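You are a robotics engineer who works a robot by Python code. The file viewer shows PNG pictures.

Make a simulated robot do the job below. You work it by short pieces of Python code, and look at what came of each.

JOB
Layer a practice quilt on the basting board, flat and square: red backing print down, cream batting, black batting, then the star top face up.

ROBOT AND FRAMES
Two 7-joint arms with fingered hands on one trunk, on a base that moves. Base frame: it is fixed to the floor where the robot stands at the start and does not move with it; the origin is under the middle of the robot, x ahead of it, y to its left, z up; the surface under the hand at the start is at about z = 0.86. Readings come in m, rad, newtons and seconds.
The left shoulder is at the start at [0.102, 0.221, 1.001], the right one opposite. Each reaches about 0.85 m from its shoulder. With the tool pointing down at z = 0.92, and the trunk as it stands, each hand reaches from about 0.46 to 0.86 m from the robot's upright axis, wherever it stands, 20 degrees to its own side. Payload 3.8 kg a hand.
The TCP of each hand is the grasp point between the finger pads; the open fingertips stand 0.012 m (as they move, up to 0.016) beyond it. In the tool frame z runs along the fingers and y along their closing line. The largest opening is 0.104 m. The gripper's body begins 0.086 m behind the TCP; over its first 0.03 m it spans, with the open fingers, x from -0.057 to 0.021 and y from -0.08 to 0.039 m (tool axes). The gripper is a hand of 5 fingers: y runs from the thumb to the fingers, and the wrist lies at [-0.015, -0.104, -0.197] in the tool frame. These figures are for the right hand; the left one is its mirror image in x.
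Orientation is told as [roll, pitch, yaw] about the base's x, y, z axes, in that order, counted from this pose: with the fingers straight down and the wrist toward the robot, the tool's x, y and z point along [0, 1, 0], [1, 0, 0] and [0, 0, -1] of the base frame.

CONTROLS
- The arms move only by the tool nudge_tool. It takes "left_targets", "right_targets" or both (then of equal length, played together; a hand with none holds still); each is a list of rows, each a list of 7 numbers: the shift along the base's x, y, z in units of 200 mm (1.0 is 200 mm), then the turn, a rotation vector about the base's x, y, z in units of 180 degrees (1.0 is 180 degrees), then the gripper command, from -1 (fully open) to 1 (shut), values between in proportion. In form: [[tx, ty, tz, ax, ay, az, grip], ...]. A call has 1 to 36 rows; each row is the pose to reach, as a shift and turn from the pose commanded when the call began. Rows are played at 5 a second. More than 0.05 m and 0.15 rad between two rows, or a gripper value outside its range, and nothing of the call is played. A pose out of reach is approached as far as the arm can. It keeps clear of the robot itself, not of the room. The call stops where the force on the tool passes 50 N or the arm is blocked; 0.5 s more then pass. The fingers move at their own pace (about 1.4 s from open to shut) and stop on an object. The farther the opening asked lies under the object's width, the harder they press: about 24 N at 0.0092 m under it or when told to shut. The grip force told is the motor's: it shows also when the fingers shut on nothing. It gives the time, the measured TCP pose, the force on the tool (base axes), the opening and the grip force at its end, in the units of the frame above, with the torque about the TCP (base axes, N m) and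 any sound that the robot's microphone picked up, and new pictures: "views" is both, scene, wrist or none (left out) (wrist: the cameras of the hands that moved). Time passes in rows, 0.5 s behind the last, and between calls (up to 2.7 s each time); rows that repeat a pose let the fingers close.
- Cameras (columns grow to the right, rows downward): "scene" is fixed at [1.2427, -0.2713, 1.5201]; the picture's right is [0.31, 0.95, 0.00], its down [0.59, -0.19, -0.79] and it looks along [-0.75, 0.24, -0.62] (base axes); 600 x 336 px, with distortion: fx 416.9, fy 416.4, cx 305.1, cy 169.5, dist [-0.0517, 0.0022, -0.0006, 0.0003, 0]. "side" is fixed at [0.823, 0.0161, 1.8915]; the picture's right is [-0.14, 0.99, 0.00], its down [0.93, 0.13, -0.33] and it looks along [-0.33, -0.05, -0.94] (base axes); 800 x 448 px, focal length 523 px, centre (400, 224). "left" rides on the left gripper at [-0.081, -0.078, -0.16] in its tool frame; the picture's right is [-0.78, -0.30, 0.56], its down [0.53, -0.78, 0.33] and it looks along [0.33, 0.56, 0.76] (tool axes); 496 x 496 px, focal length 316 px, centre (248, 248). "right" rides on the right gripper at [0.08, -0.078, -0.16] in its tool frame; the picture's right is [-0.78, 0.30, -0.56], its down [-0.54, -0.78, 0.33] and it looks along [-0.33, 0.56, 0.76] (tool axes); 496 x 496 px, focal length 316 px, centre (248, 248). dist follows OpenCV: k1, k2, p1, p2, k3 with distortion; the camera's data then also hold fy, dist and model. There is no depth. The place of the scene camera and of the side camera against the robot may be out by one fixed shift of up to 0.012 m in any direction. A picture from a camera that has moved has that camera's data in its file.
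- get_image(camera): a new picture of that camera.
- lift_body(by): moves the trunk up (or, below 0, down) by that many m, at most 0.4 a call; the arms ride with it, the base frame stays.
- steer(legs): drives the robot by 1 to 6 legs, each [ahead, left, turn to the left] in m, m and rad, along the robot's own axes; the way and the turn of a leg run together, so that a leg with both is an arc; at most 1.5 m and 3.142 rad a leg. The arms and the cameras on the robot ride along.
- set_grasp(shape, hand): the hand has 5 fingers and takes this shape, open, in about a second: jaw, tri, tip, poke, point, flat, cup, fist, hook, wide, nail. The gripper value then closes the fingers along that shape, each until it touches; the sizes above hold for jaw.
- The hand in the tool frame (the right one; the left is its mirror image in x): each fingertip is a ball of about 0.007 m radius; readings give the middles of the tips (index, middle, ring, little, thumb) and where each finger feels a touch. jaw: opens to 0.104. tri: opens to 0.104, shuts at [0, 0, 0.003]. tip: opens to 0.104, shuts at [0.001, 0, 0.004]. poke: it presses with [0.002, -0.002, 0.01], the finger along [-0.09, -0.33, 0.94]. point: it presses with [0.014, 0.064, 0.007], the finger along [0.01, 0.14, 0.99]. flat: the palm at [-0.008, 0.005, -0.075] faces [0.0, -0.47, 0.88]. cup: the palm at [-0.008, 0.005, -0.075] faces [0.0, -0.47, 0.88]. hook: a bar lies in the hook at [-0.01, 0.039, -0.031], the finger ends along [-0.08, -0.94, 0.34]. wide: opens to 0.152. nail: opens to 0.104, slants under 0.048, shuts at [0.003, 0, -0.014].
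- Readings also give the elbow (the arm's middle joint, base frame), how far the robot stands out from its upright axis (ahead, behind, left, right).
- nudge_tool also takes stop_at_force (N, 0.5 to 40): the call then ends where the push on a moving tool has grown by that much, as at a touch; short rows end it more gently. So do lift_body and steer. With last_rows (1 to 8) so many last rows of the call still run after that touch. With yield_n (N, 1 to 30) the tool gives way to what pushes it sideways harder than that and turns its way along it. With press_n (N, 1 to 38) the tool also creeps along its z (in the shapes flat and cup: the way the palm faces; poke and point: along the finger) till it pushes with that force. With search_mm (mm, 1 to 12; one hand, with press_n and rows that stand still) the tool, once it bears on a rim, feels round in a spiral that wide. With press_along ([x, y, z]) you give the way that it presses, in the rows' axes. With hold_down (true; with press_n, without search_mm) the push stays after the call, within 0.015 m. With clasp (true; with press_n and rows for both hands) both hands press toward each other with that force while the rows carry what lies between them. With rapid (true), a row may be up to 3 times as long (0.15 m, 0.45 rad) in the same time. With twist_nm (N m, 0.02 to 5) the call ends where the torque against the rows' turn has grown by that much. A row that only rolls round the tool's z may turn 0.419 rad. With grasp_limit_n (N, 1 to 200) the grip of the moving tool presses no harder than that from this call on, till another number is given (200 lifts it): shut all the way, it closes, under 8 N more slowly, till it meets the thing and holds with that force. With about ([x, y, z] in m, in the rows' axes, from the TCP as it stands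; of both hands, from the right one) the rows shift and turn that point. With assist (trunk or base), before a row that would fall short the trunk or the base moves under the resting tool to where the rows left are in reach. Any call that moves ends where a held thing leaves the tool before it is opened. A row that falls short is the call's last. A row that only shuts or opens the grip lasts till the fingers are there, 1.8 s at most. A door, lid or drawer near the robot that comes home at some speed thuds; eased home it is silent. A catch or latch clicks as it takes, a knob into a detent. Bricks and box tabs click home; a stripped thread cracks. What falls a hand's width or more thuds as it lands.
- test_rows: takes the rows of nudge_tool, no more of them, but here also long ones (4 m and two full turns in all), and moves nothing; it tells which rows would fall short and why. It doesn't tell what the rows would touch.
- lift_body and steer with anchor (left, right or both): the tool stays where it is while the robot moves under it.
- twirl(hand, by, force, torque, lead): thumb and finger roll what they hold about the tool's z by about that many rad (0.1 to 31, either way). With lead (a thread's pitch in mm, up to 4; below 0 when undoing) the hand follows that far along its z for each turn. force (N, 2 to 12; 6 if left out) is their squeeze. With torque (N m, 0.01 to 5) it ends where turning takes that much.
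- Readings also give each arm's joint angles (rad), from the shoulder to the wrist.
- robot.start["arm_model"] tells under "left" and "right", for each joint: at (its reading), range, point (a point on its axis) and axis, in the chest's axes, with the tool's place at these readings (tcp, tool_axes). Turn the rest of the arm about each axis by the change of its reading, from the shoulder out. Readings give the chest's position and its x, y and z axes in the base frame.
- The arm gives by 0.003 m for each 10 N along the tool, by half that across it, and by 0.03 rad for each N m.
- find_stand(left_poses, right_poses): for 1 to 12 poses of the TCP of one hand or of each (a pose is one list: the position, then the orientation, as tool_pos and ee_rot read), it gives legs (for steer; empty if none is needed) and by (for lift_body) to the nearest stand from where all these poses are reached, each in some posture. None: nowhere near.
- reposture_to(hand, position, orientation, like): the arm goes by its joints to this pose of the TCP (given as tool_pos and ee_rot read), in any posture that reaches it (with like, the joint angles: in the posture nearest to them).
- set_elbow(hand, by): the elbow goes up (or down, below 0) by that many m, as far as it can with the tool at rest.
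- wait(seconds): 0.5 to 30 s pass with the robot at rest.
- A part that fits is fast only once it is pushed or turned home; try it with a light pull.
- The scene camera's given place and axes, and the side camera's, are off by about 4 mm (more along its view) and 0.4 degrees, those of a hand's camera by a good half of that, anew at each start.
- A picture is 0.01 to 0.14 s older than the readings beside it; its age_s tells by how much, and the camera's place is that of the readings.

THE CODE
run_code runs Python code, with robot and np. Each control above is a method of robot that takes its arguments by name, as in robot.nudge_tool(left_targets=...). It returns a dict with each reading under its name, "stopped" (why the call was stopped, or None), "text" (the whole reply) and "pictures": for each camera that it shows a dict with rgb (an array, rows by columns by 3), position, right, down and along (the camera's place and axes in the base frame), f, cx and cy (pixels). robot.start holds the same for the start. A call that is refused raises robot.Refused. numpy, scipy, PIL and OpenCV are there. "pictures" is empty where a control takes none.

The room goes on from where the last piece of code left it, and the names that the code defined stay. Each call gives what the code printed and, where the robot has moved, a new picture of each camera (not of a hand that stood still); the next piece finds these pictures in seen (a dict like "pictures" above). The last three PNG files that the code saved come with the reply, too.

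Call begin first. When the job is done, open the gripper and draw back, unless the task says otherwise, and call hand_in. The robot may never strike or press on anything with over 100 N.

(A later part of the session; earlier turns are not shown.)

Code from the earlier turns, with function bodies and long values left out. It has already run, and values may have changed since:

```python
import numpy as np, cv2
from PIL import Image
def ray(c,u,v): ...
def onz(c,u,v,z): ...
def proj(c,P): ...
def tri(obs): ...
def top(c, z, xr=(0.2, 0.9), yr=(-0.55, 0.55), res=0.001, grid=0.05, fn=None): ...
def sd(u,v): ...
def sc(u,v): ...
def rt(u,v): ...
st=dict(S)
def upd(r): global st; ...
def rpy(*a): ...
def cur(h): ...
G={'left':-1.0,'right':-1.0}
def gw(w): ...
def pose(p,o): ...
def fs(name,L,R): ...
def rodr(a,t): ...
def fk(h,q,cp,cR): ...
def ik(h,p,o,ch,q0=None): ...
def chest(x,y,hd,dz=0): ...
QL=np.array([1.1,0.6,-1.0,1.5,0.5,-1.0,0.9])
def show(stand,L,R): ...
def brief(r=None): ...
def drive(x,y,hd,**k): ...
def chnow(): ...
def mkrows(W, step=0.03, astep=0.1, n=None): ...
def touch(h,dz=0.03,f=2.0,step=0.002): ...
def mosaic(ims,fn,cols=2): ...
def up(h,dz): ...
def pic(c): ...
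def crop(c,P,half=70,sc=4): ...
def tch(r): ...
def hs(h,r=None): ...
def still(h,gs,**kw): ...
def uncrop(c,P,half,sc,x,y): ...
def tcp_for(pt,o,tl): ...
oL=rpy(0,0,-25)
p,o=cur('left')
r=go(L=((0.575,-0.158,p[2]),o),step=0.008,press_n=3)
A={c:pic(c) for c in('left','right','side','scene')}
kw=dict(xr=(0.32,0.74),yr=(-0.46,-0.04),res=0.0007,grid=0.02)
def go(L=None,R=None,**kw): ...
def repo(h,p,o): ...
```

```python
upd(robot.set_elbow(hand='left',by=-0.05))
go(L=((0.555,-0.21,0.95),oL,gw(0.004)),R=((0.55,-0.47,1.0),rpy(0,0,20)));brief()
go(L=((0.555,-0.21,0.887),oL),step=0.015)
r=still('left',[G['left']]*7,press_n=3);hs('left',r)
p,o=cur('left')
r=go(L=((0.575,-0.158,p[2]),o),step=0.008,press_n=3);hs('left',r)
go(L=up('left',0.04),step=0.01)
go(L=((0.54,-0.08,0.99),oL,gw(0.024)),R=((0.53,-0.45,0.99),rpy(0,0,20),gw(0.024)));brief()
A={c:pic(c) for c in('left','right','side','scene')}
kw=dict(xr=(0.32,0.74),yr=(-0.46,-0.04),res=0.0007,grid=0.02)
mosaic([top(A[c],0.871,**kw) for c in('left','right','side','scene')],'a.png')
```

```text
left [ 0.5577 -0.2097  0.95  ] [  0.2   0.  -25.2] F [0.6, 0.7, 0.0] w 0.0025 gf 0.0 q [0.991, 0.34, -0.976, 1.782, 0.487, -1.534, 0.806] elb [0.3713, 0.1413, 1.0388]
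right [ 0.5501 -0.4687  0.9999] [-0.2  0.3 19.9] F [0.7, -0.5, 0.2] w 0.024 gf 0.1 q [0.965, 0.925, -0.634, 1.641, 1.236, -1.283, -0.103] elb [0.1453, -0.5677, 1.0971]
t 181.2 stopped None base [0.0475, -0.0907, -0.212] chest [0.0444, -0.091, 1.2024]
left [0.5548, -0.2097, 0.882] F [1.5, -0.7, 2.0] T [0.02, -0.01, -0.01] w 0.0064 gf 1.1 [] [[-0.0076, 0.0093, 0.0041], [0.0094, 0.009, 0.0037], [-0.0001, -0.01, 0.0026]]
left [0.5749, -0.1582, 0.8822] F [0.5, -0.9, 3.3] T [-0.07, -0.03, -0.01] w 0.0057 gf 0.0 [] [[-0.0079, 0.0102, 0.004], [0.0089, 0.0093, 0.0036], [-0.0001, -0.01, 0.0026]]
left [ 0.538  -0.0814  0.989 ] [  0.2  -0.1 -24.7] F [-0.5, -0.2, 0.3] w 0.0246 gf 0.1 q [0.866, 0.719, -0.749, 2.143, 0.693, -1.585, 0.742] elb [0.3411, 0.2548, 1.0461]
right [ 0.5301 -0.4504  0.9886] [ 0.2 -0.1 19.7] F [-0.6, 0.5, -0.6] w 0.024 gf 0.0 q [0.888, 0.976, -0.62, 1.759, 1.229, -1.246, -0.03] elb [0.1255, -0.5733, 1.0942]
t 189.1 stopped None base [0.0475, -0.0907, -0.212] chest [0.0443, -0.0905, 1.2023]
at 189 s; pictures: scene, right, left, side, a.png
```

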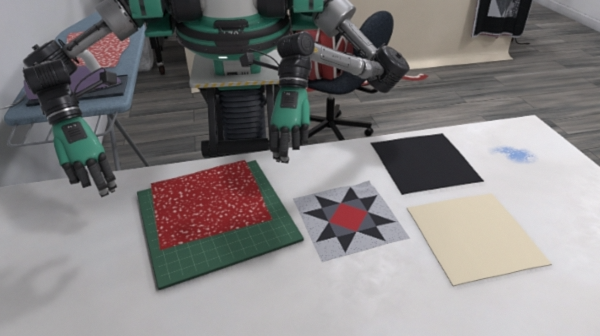

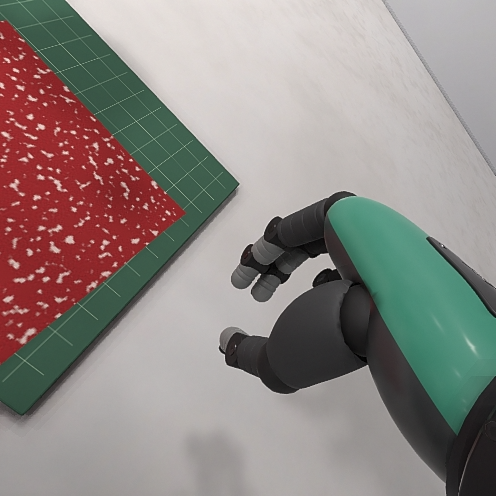

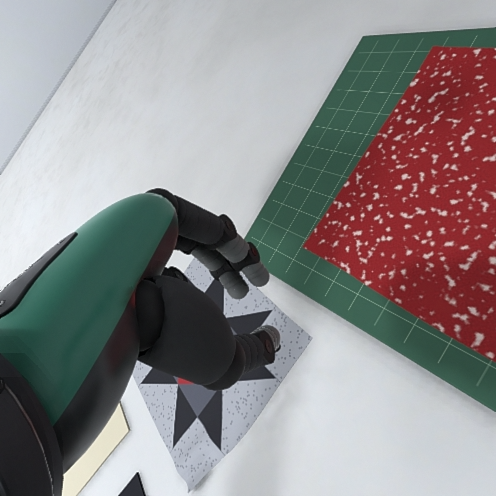

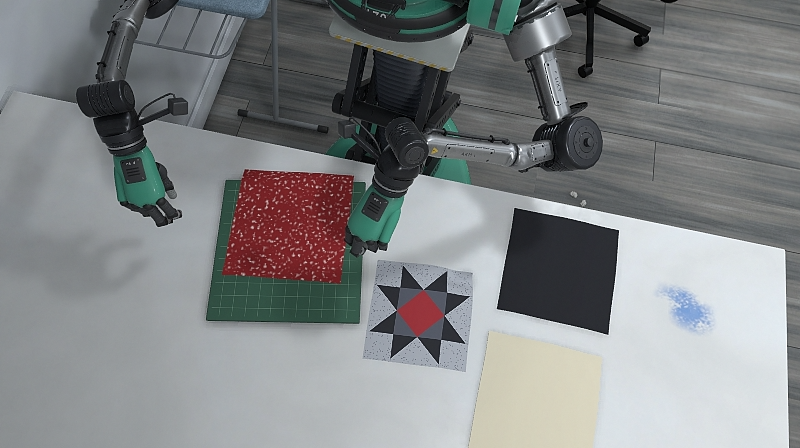

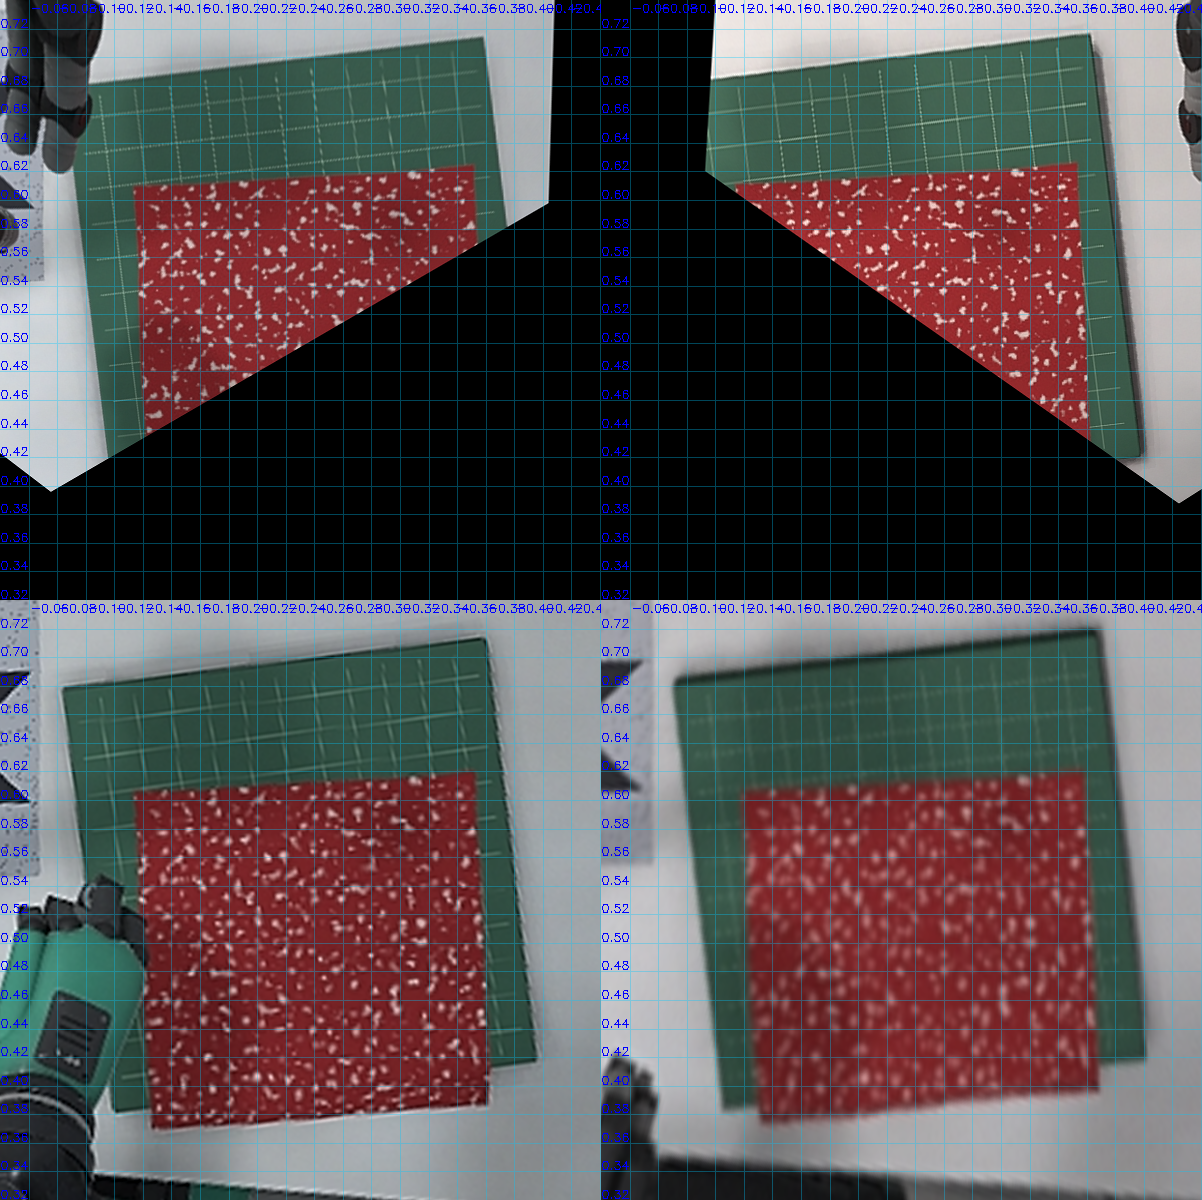

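```python
BC=np.array([0.5505,-0.250]);BA=6.5
def fr(s,t,z,C=None,a=None):
    C=BC if C is None else np.array(C);a=np.radians(BA if a is None else a)
    return np.array([C[0]+s*np.cos(a)-t*np.sin(a),C[1]+s*np.sin(a)+t*np.cos(a),z])
def two(s,z,half,yaw,pitch=0,C=None,a=None,g=None,t=0):
    aa=BA if a is None else a
    P=rpy(0,0,aa)*rpy(0,pitch,0)
    return (fr(s,t+half,z,C,a),P*rpy(0,0,-yaw),g),(fr(s,t-half,z,C,a),P*rpy(0,0,yaw),g)
def go2(ws,**kw):
    ws=ws if isinstance(ws,list) else [ws]
    return go(L=[w[0] for w in ws],R=[w[1] for w in ws],**kw)
E=(0.6175,-0.253)
go2(two(-0.028,0.92,0.09,17,C=E,a=3.6,g=gw(0.026)));brief()
path=[two(-0.028,0.882,0.09,17,C=E,a=3.6),two(0.03,1.10,0.09,17),two(0.15,1.10,0.09,17),two(0.02,0.98,0.09,17),two(-0.085,0.92,0.09,17,-15),two(-0.13,0.94,0.09,17,-15)]
print(go2(path,test=True,step=0.05))
a,b=pic('left'),pic('right')
kw=dict(xr=(0.5,0.7),yr=(-0.40,-0.10),res=0.0005,grid=0.02)
mosaic([top(a,0.871,**kw),top(b,0.871,**kw)],'a.png')
```

```text
left [ 0.5846 -0.1668  0.9201] [ -0.3   0.2 -13.6] F [0.1, 0.7, 0.1] w 0.0269 gf 0.2 q [0.927, 0.408, -0.948, 1.765, 0.408, -1.527, 0.922] elb [0.3619, 0.164, 1.0259]
right [ 0.596  -0.3494  0.919 ] [ 0.1  0.  20.9] F [0.2, 0.0, -0.9] w 0.0263 gf 0.1 q [0.942, 0.642, -0.801, 1.573, 0.96, -1.171, 0.065] elb [0.1986, -0.5143, 1.0525]
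t 191.2 stopped None base [0.0475, -0.0906, -0.212] chest [0.0444, -0.0905, 1.2021]
every row is in reach
left fingertips at the last pose, as now bent (base frame): [[0.431, -0.185, 0.941], [0.434, -0.167, 0.942], [0.395, -0.148, 0.994], [0.395, -0.137, 1.001], [0.393, -0.168, 0.933]]
right fingertips at the last pose, as now bent (base frame): [[0.446, -0.334, 0.942], [0.453, -0.35, 0.944], [0.42, -0.377, 0.995], [0.421, -0.388, 1.003], [0.413, -0.358, 0.934]]
at 191 s; pictures: scene, right, left, side, a.png
```

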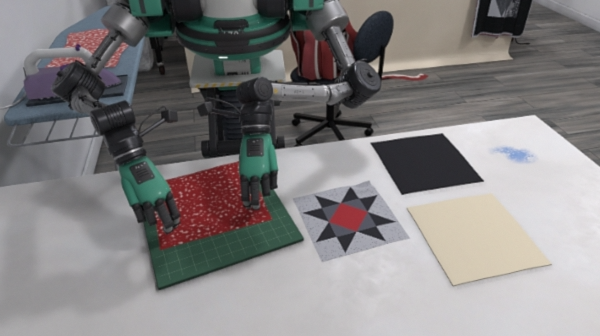

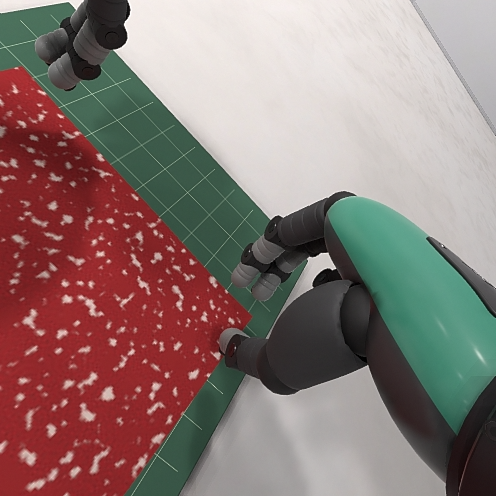

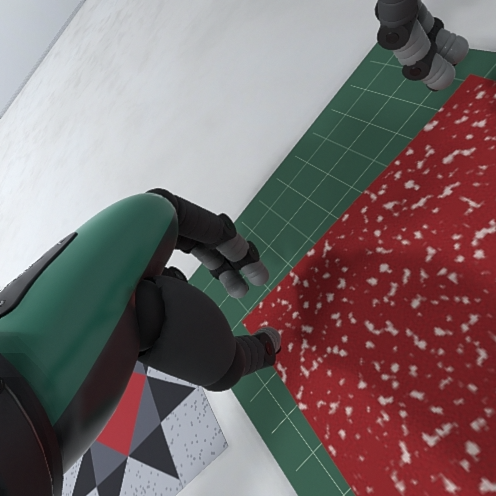

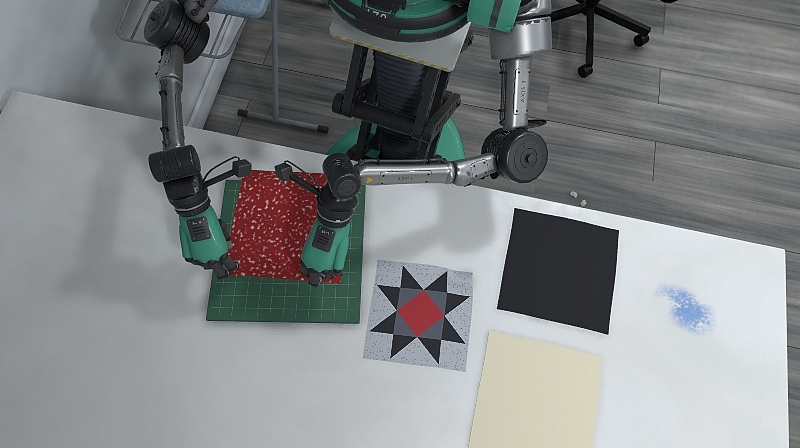

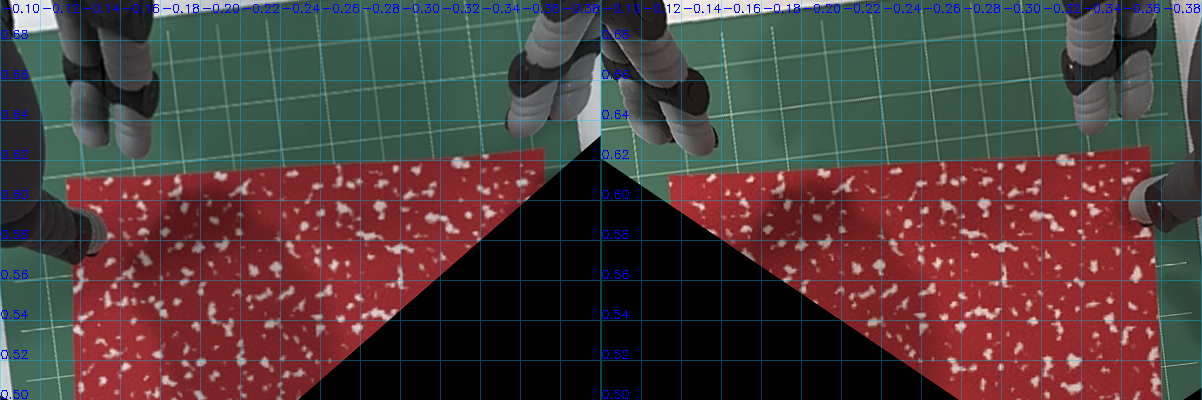

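```python
E=(0.6185,-0.2535)
go2(two(-0.028,0.89,0.089,17,C=E,a=3.6),step=0.01)
go2(two(-0.028,0.886,0.089,17,C=E,a=3.6),step=0.01)
HH=['left','right']
def hs2(r=None): hs('left',r);hs('right',r)
def views(half=70,sc=3): return [crop(pic(h),cur(h)[0],half,sc) for h in HH]
r=still(HH,[G['left']]*8,press_n=10);hs2(r)
i1=views()
r=still(HH,[G['left']]*1+[1]*7,press_n=10,grasp_limit_n=12);hs2(r)
i2=views()
r=go(L=up('left',0.03),R=up('right',0.03),step=0.006);hs2(r)
i3=views()
mosaic([i1[0],i2[0],i3[0],i1[1],i2[1],i3[1]],'a.png',3)
```

```text
left [0.5855, -0.166, 0.8808] F [2.7, -0.3, 9.7] T [-0.08, -0.07, -0.01] w 0.0212 gf 0.5 [] [[-0.0081, 0.0177, 0.0041], [0.0086, 0.0174, 0.0031], [-0.0003, -0.014, 0.0026]]
right [0.5974, -0.3441, 0.8819] F [-0.3, 0.5, 9.7] T [0.01, 0.08, 0.02] w 0.0252 gf 0.0 [] [[0.0092, 0.0201, 0.0038], [-0.0092, 0.0203, 0.004], [-0.0005, -0.0206, 0.0032]]
left [0.5856, -0.1674, 0.8805] F [2.6, -1.9, 11.7] T [-0.15, -0.11, 0.02] w 0.0087 gf 12.1 [] [[-0.0096, 0.0092, 0.0032], [0.01, 0.0073, 0.0014], [-0.0009, -0.0043, 0.0002]]
right [0.5975, -0.3429, 0.8826] F [0.3, 2.8, 9.0] T [-0.03, 0.04, 0.03] w 0.0 gf 12.3 [] [[0.0091, 0.0038, 0.0049], [-0.0089, 0.0046, 0.0034], [-0.0004, -0.0092, 0.0042]]
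left [0.5854, -0.1655, 0.9039] F [-0.5, -1.9, -0.5] T [-0.02, -0.01, 0.01] w 0.0061 gf 12.1 [] [[-0.0075, 0.0084, 0.0034], [0.0094, 0.0068, 0.002], [-0.0009, -0.0043, 0.0002]]
right [0.598, -0.3433, 0.9077] F [0.2, 1.6, -0.1] T [0.02, 0.01, -0.07] w 0.0 gf 11.4 [] [[0.0089, 0.003, 0.0044], [-0.0089, 0.0035, 0.0039], [-0.0004, -0.0092, 0.0042]]
at 200 s; pictures: scene, right, left, side, a.png
```

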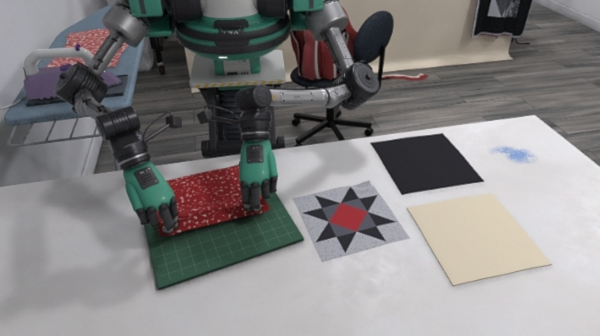

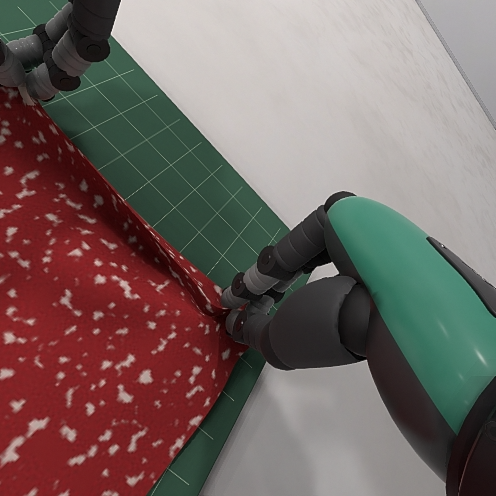

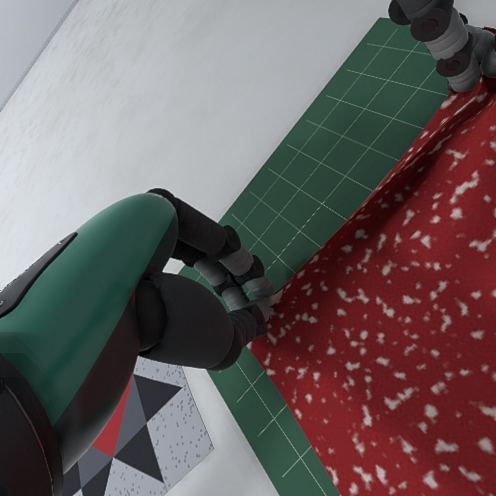

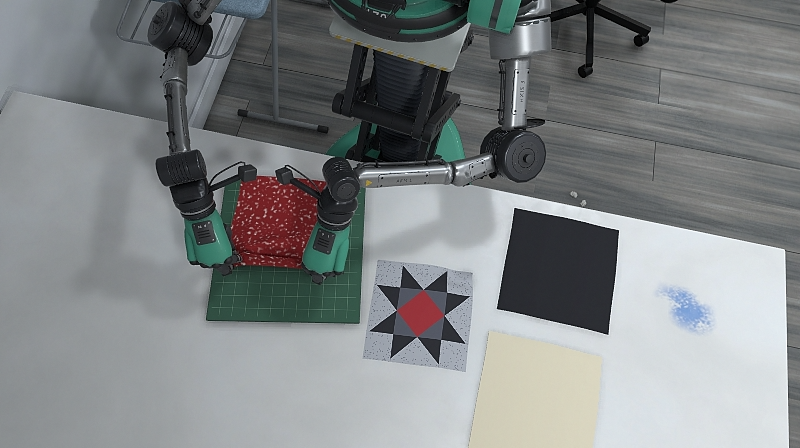

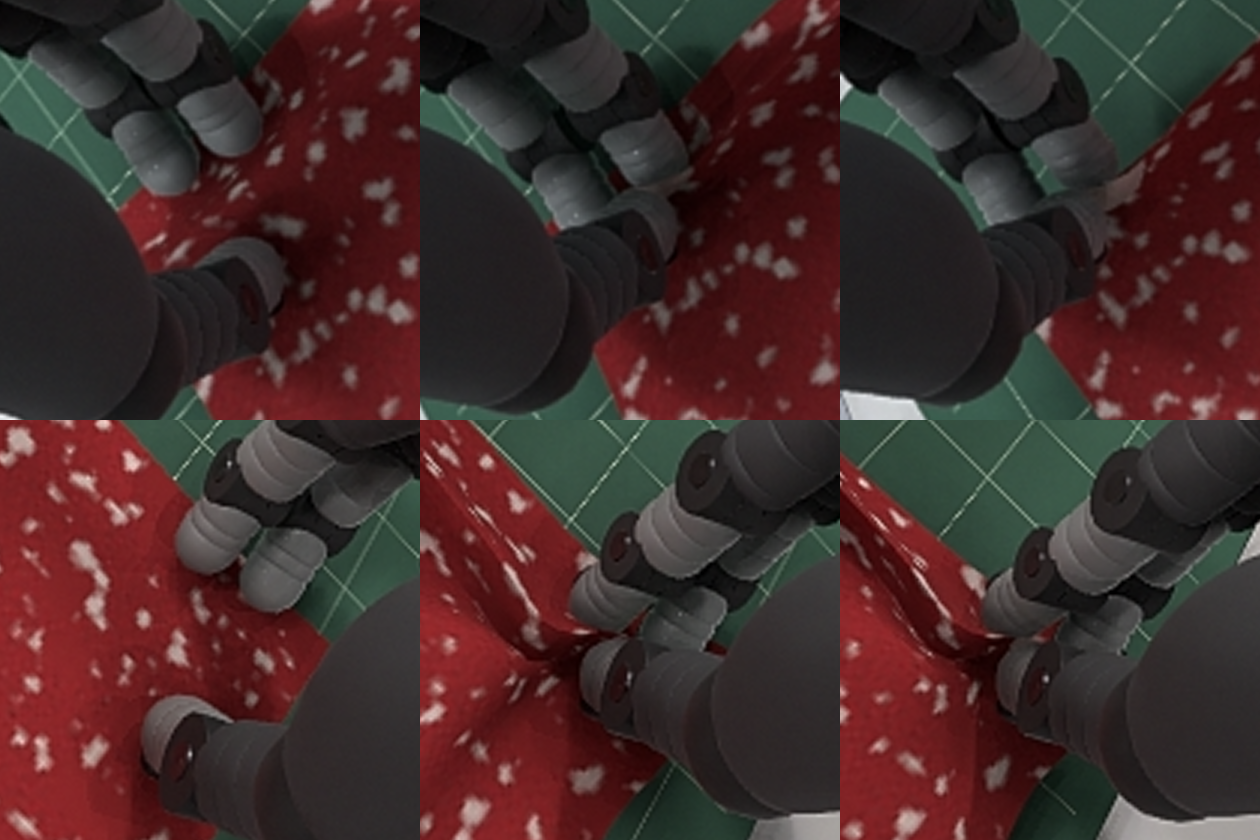

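```python
def mid2():
    pl,pr=cur('left')[0],cur('right')[0];c=(pl+pr)/2-np.r_[BC,0];a=np.radians(BA);d=pl-pr
    print('s %.4f t %.4f z %.4f half %.4f ang %.1f dz %.4f'%(c[0]*np.cos(a)+c[1]*np.sin(a),-c[0]*np.sin(a)+c[1]*np.cos(a),c[2],np.linalg.norm(d)/2,np.degrees(np.arctan2(-d[0],d[1])),d[2]))
mid2()
r=go2(two(0.035,0.94,0.0865,17),step=0.01);hs2(r);mid2()
r=go2([two(0.03,1.0,0.0865,17),two(0.05,1.06,0.0865,17),two(0.08,1.11,0.0865,17)],step=0.015);hs2(r);mid2()
upd(robot.wait(seconds=1))
Image.fromarray(pic('scene')['rgb'][0:336,60:360]).resize((900,1008),Image.LANCZOS).save('a.png')
```

```text
s 0.0404 t -0.0090 z 0.9058 half 0.0891 ang 4.1 dz -0.0038
left [0.575, -0.1604, 0.938] F [-0.6, -0.1, -0.2] T [0.04, -0.01, -0.02] w 0.0066 gf 12.2 [] [[-0.0075, 0.0084, 0.0034], [0.0094, 0.0068, 0.002], [-0.0016, -0.0022, -0.0002]]
right [0.5947, -0.3335, 0.9395] F [-0.7, 0.3, -0.1] T [-0.02, 0.01, -0.03] w 0.0 gf 11.8 [] [[0.0089, 0.003, 0.0044], [-0.0089, 0.0035, 0.0039], [-0.0004, -0.0092, 0.0042]]
s 0.0345 t -0.0009 z 0.9387 half 0.0871 ang 6.5 dz -0.0015
left [0.6196, -0.156, 1.1108] F [0.6, 0.7, -0.2] T [-0.02, 0.04, 0.01] w 0.0066 gf 12.0 [] [[-0.0075, 0.0084, 0.0034], [0.0094, 0.0068, 0.002], [-0.0016, -0.0022, -0.0002]]
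right [0.6415, -0.3268, 1.1101] F [-0.8, -0.4, -0.5] T [0.03, 0.0, -0.02] w 0.0 gf 11.8 [] [[0.0089, 0.003, 0.0044], [-0.0089, 0.0035, 0.0039], [-0.0004, -0.0092, 0.0042]]
s 0.0805 t -0.0005 z 1.1105 half 0.0861 ang 7.3 dz 0.0007
at 206 s; pictures: scene, right, left, side, a.png
```

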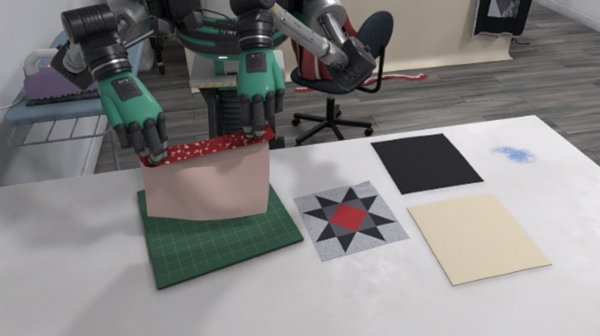

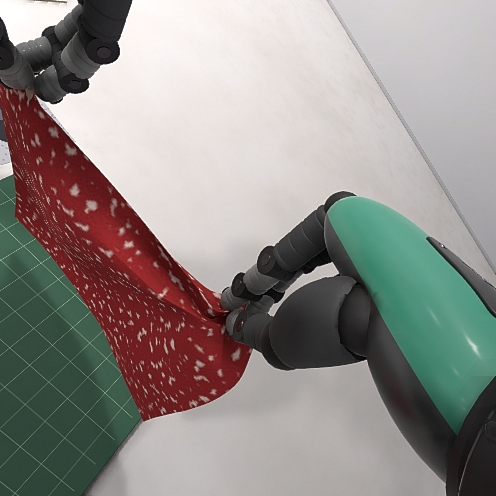

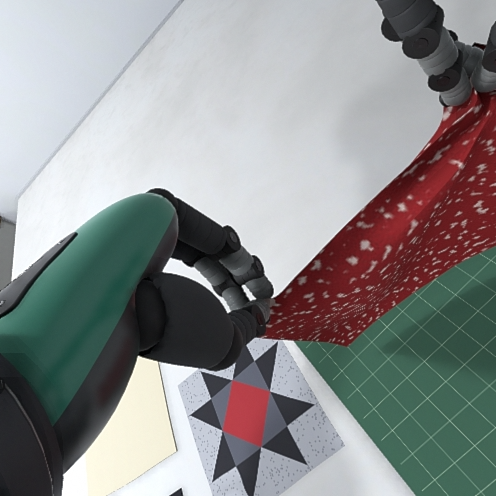

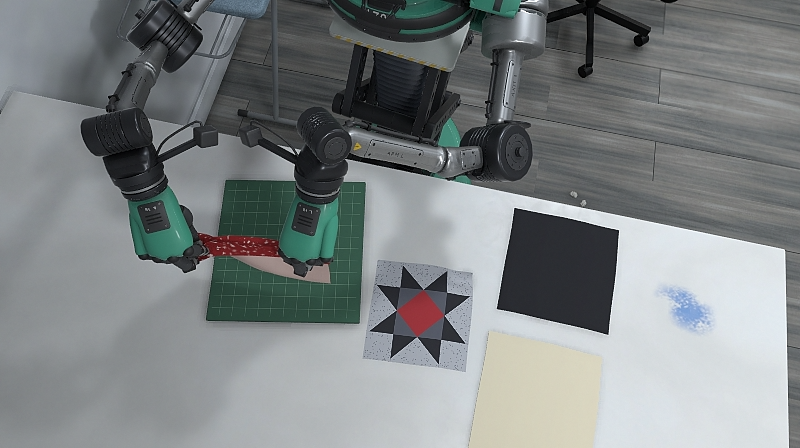

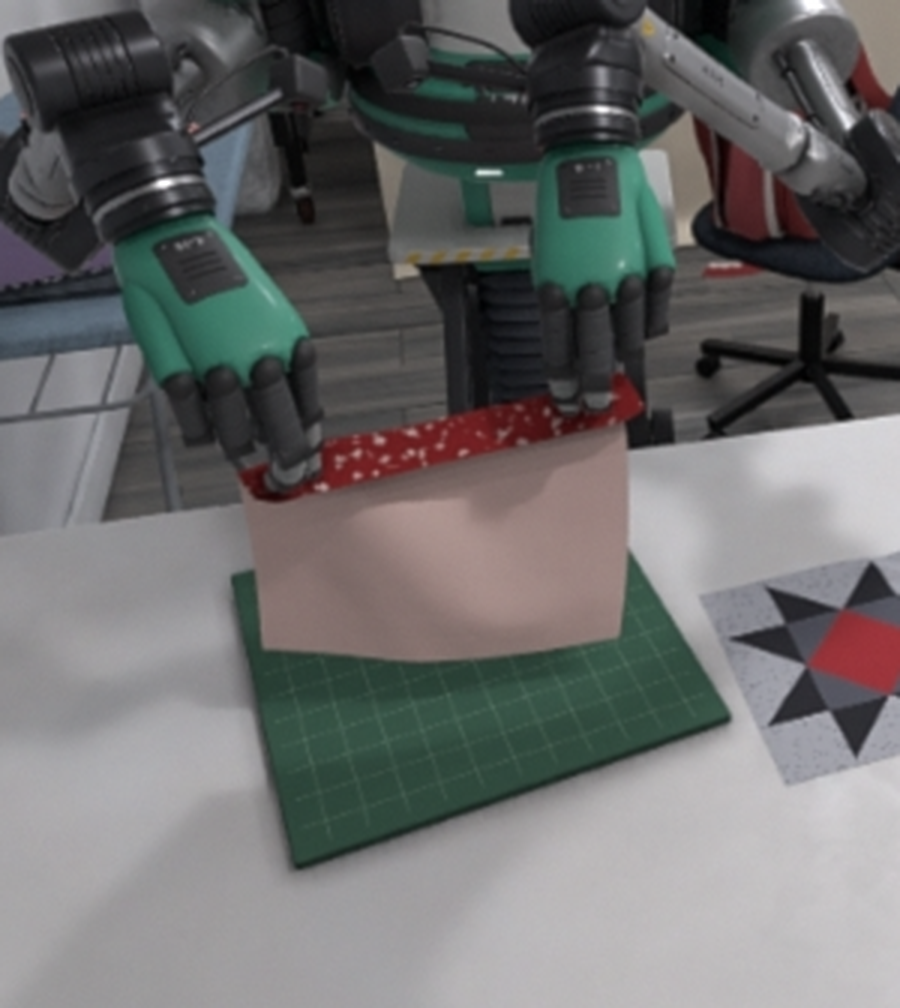

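```python
def tob(P):
    a=np.radians(BA);c=np.array(P[:2])-BC
    return np.round([c[0]*np.cos(a)+c[1]*np.sin(a),-c[0]*np.sin(a)+c[1]*np.cos(a),P[2]],4)
A=dict(seen)
for n,o in dict(R=[(A['scene'],147.7,216.3),(A['right'],143,420)],L=[(A['scene'],266.3,212.3),(A['left'],349,346),(A['right'],16,217)]).items():
    X_,e=tri(o);print(n,tob(X_),e)
```

```text
R [ 0.024  -0.1365  0.9395] [0.0028, 0.0028]
L [0.0803 0.0907 0.9106] [0.0022, 0.0022, 0.0016]
at 206 s; pictures: none, as the robot has not moved
```

```python
hf=0.0865
path=[two(0.18,1.10,hf,17),two(0.18,1.072,hf,17),two(0.14,1.055,hf,17),two(0.10,1.03,hf,17)]
t=go2(path,test=True);print(t.split('\n')[0])
if 'every row' in t:
    r=go2(path,step=0.012);hs2(r);mid2()
    Image.fromarray(pic('scene')['rgb'][0:336,60:360]).resize((900,1008),Image.LANCZOS).save('a.png')
```

```text
every row is in reach
left [0.6403, -0.1517, 1.0297] F [0.2, -0.5, -0.1] T [0.0, 0.0, 0.01] w 0.0066 gf 11.9 [] [[-0.0075, 0.0084, 0.0034], [0.0094, 0.0068, 0.002], [-0.0016, -0.0022, -0.0002]]
right [0.6576, -0.3241, 1.0276] F [-0.9, 1.6, -0.2] T [-0.01, -0.02, -0.01] w 0.0 gf 12.0 [] [[0.0089, 0.003, 0.0044], [-0.0089, 0.0035, 0.0039], [-0.0004, -0.0092, 0.0042]]
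s 0.0992 t 0.0009 z 1.0287 half 0.0866 ang 5.7 dz 0.0021
at 210 s; pictures: scene, right, left, side, a.png
```

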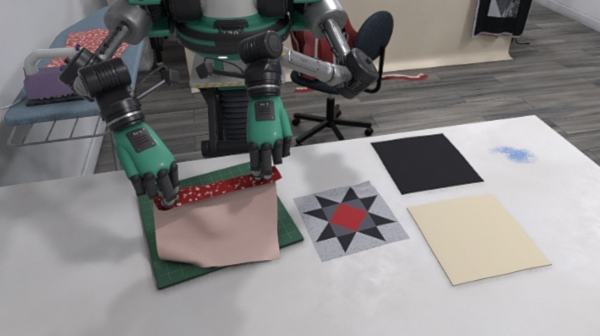

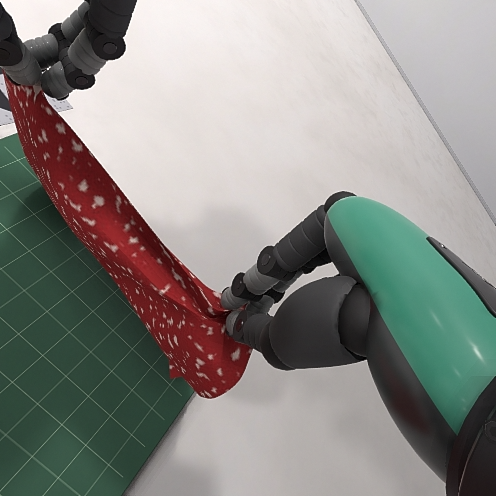

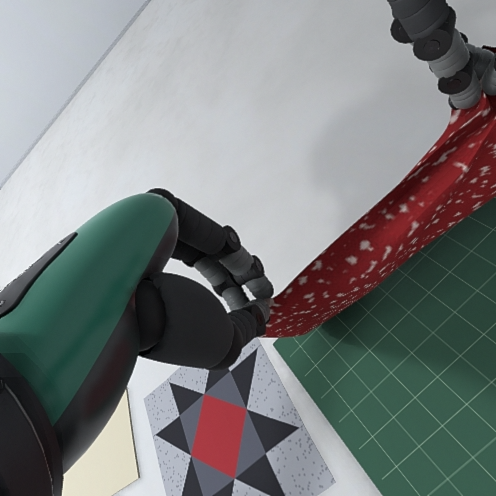

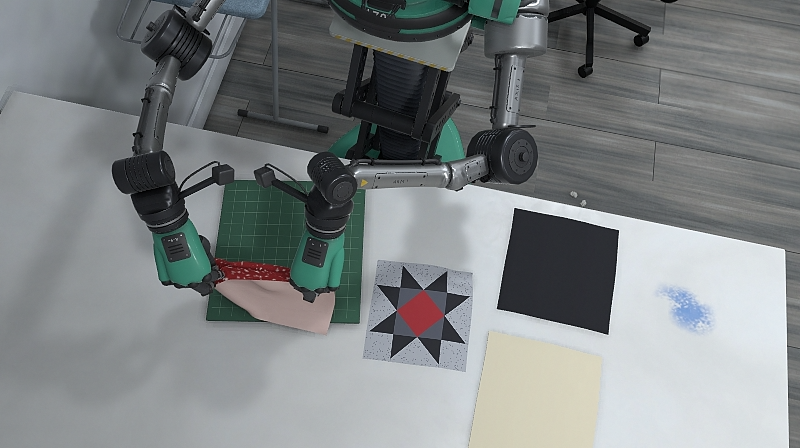

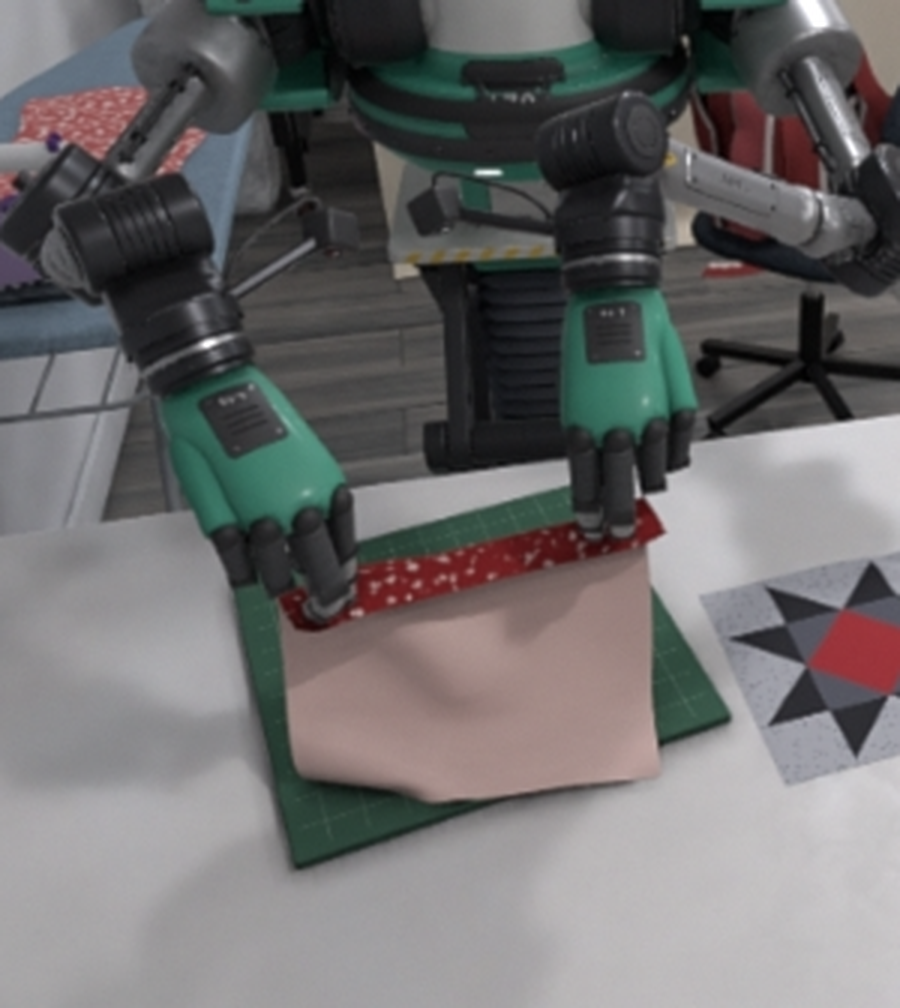

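```python
def sc_crop(): return np.array(Image.fromarray(pic('scene')['rgb'][120:320,100:340]).resize((600,500),Image.LANCZOS))
ims=[]
for s_,z_ in[(0.075,1.042),(0.05,1.042),(0.025,1.04)]:
    r=go2(two(s_,z_,hf,17),step=0.01);ims.append(sc_crop())
mosaic(ims,'a.png',3)
```

```text
at 214 s; pictures: scene, right, left, side, a.png
```

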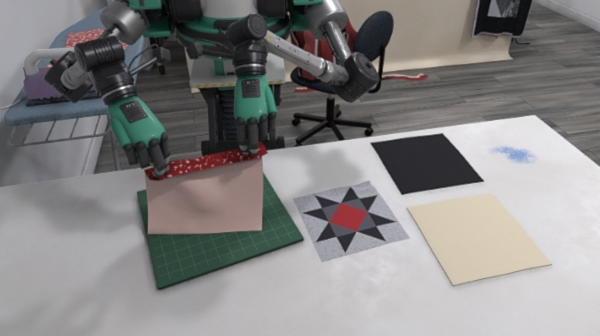

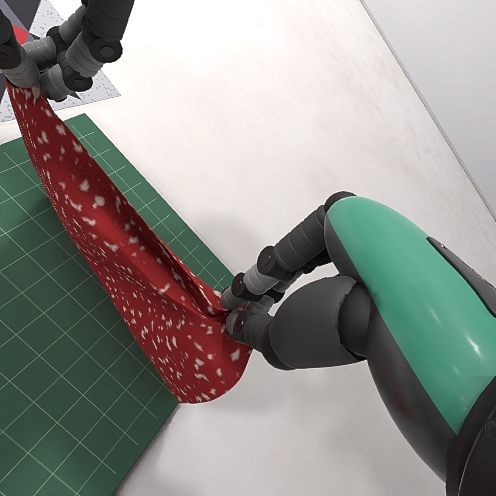

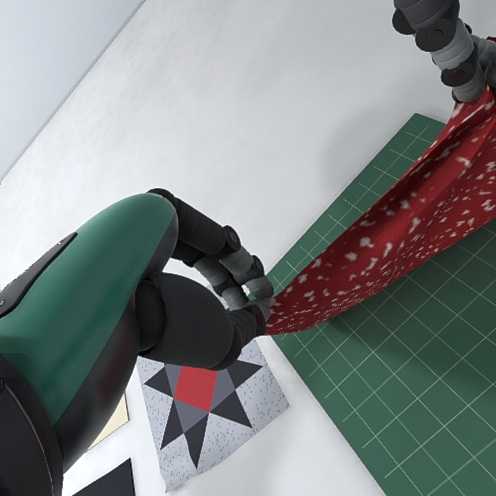

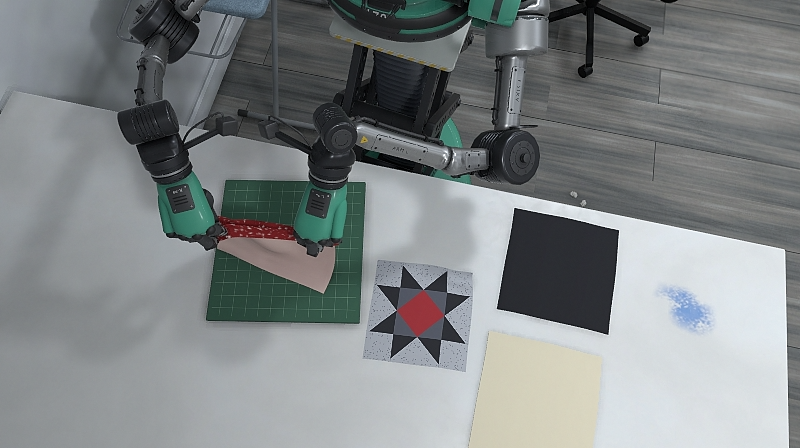

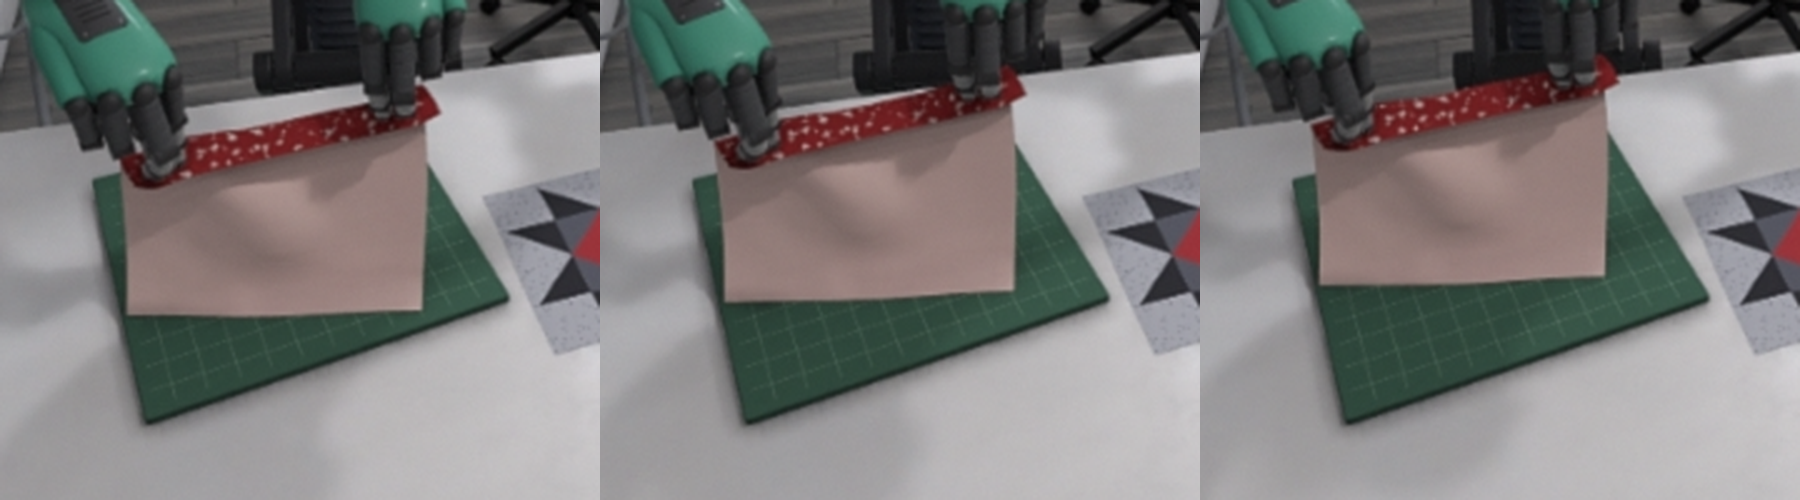

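```python
def two2(s,z,half,yaw,pitch=0,da=0,t=0,g=None,dz=0):
    L,R=two(0,z,half,yaw,pitch,C=fr(s,t,0)[:2],a=BA+da,g=g)
    return (L[0]+[0,0,dz/2],L[1],g),(R[0]-[0,0,dz/2],R[1],g)
ims=[]
for w in[two2(0.0,1.005,hf,17,-5,3,0.003,dz=0.01),two2(-0.05,0.96,hf,17,-10,6,0.005,dz=0.005),two2(-0.11,0.92,hf,17,-15,7,0.005)]:
    r=go2(w,step=0.01);ims.append(sc_crop());hs2(r)
mosaic(ims,'a.png',3);brief()
def tb(c,z=0.871,res=0.0006,h=0.2,marks=(0.12,0.11,0.10)):
    ss=np.arange(h,-h,-res);S_,T_=np.meshgrid(ss,ss,indexing='ij');a=np.radians(BA)
    P=np.stack([BC[0]+S_*np.cos(a)-T_*np.sin(a),BC[1]+S_*np.sin(a)+T_*np.cos(a),np.full_like(S_,z)],-1)
    uv=proj(c,P).astype(np.float32)
    im=cv2.remap(c['rgb'],uv[...,0]-0.5,uv[...,1]-0.5,cv2.INTER_CUBIC);ov=im.copy()
    for m in tuple(marks)+(0.15,):
        a_,b_=int(round((h-m)/res)),int(round((h+m)/res));cv2.rectangle(ov,(a_,a_),(b_,b_),(0,255,255),1)
    return cv2.addWeighted(ov,0.5,im,0.5,0)
mosaic([tb(pic('side'),marks=(0.12,)),tb(pic('scene'),marks=(0.12,))],'b.png')
```

```text
left [0.5346, -0.164, 1.0106] F [-0.3, -0.8, 0.1] T [-0.01, 0.01, 0.0] w 0.0066 gf 11.4 [] [[-0.0075, 0.0084, 0.0034], [0.0109, 0.0058, 0.0018], [-0.0016, -0.0022, -0.0002]]
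right [0.5647, -0.3325, 0.9989] F [0.9, -0.4, 0.5] T [0.01, 0.03, -0.03] w 0.0 gf 12.0 [] [[0.0089, 0.003, 0.0044], [-0.0089, 0.0035, 0.0039], [-0.0015, -0.0087, 0.0032]]
left [0.4819, -0.1652, 0.9624] F [1.4, -0.7, 0.0] T [-0.02, 0.01, -0.01] w 0.0066 gf 11.8 [] [[-0.0075, 0.0084, 0.0034], [0.0109, 0.0058, 0.0018], [-0.0016, -0.0022, -0.0002]]
right [0.5199, -0.3324, 0.9576] F [-0.6, 0.7, -0.1] T [-0.02, 0.01, -0.01] w 0.0 gf 12.0 [] [[0.0089, 0.003, 0.0044], [-0.0089, 0.0035, 0.0039], [-0.0015, -0.0087, 0.0032]]
left [0.4198, -0.1737, 0.9209] F [-0.3, -1.3, 0.1] T [-0.03, -0.03, -0.05] w 0.0066 gf 12.3 [] [[-0.0075, 0.0084, 0.0034], [0.0109, 0.0058, 0.0018], [-0.0016, -0.0022, -0.0002]]
right [0.4605, -0.3424, 0.921] F [-1.1, 0.8, -0.4] T [0.07, 0.03, 0.0] w 0.0 gf 12.4 [] [[0.0095, 0.0022, 0.0039], [-0.0089, 0.0035, 0.0039], [-0.0015, -0.0087, 0.0032]]
left [ 0.4198 -0.1737  0.9209] [  4.3 -14.4  -4.2] F [-0.3, -1.3, 0.1] w 0.0066 gf 12.3 q [0.826, 0.339, -1.34, 2.208, -0.119, -2.007, 1.36] elb [0.3366, 0.1442, 0.991]
right [ 0.4605 -0.3424  0.921 ] [ -4.9 -14.2  31.3] F [-1.1, 0.8, -0.4] w 0.0 gf 12.4 q [0.415, 1.164, -0.586, 2.217, 0.96, -0.74, 0.106] elb [0.0468, -0.5818, 1.0826]
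t 219.8 stopped None base [0.0475, -0.0906, -0.212] chest [0.0459, -0.0895, 1.2024]
at 220 s; pictures: scene, right, left, side, a.png, b.png
```

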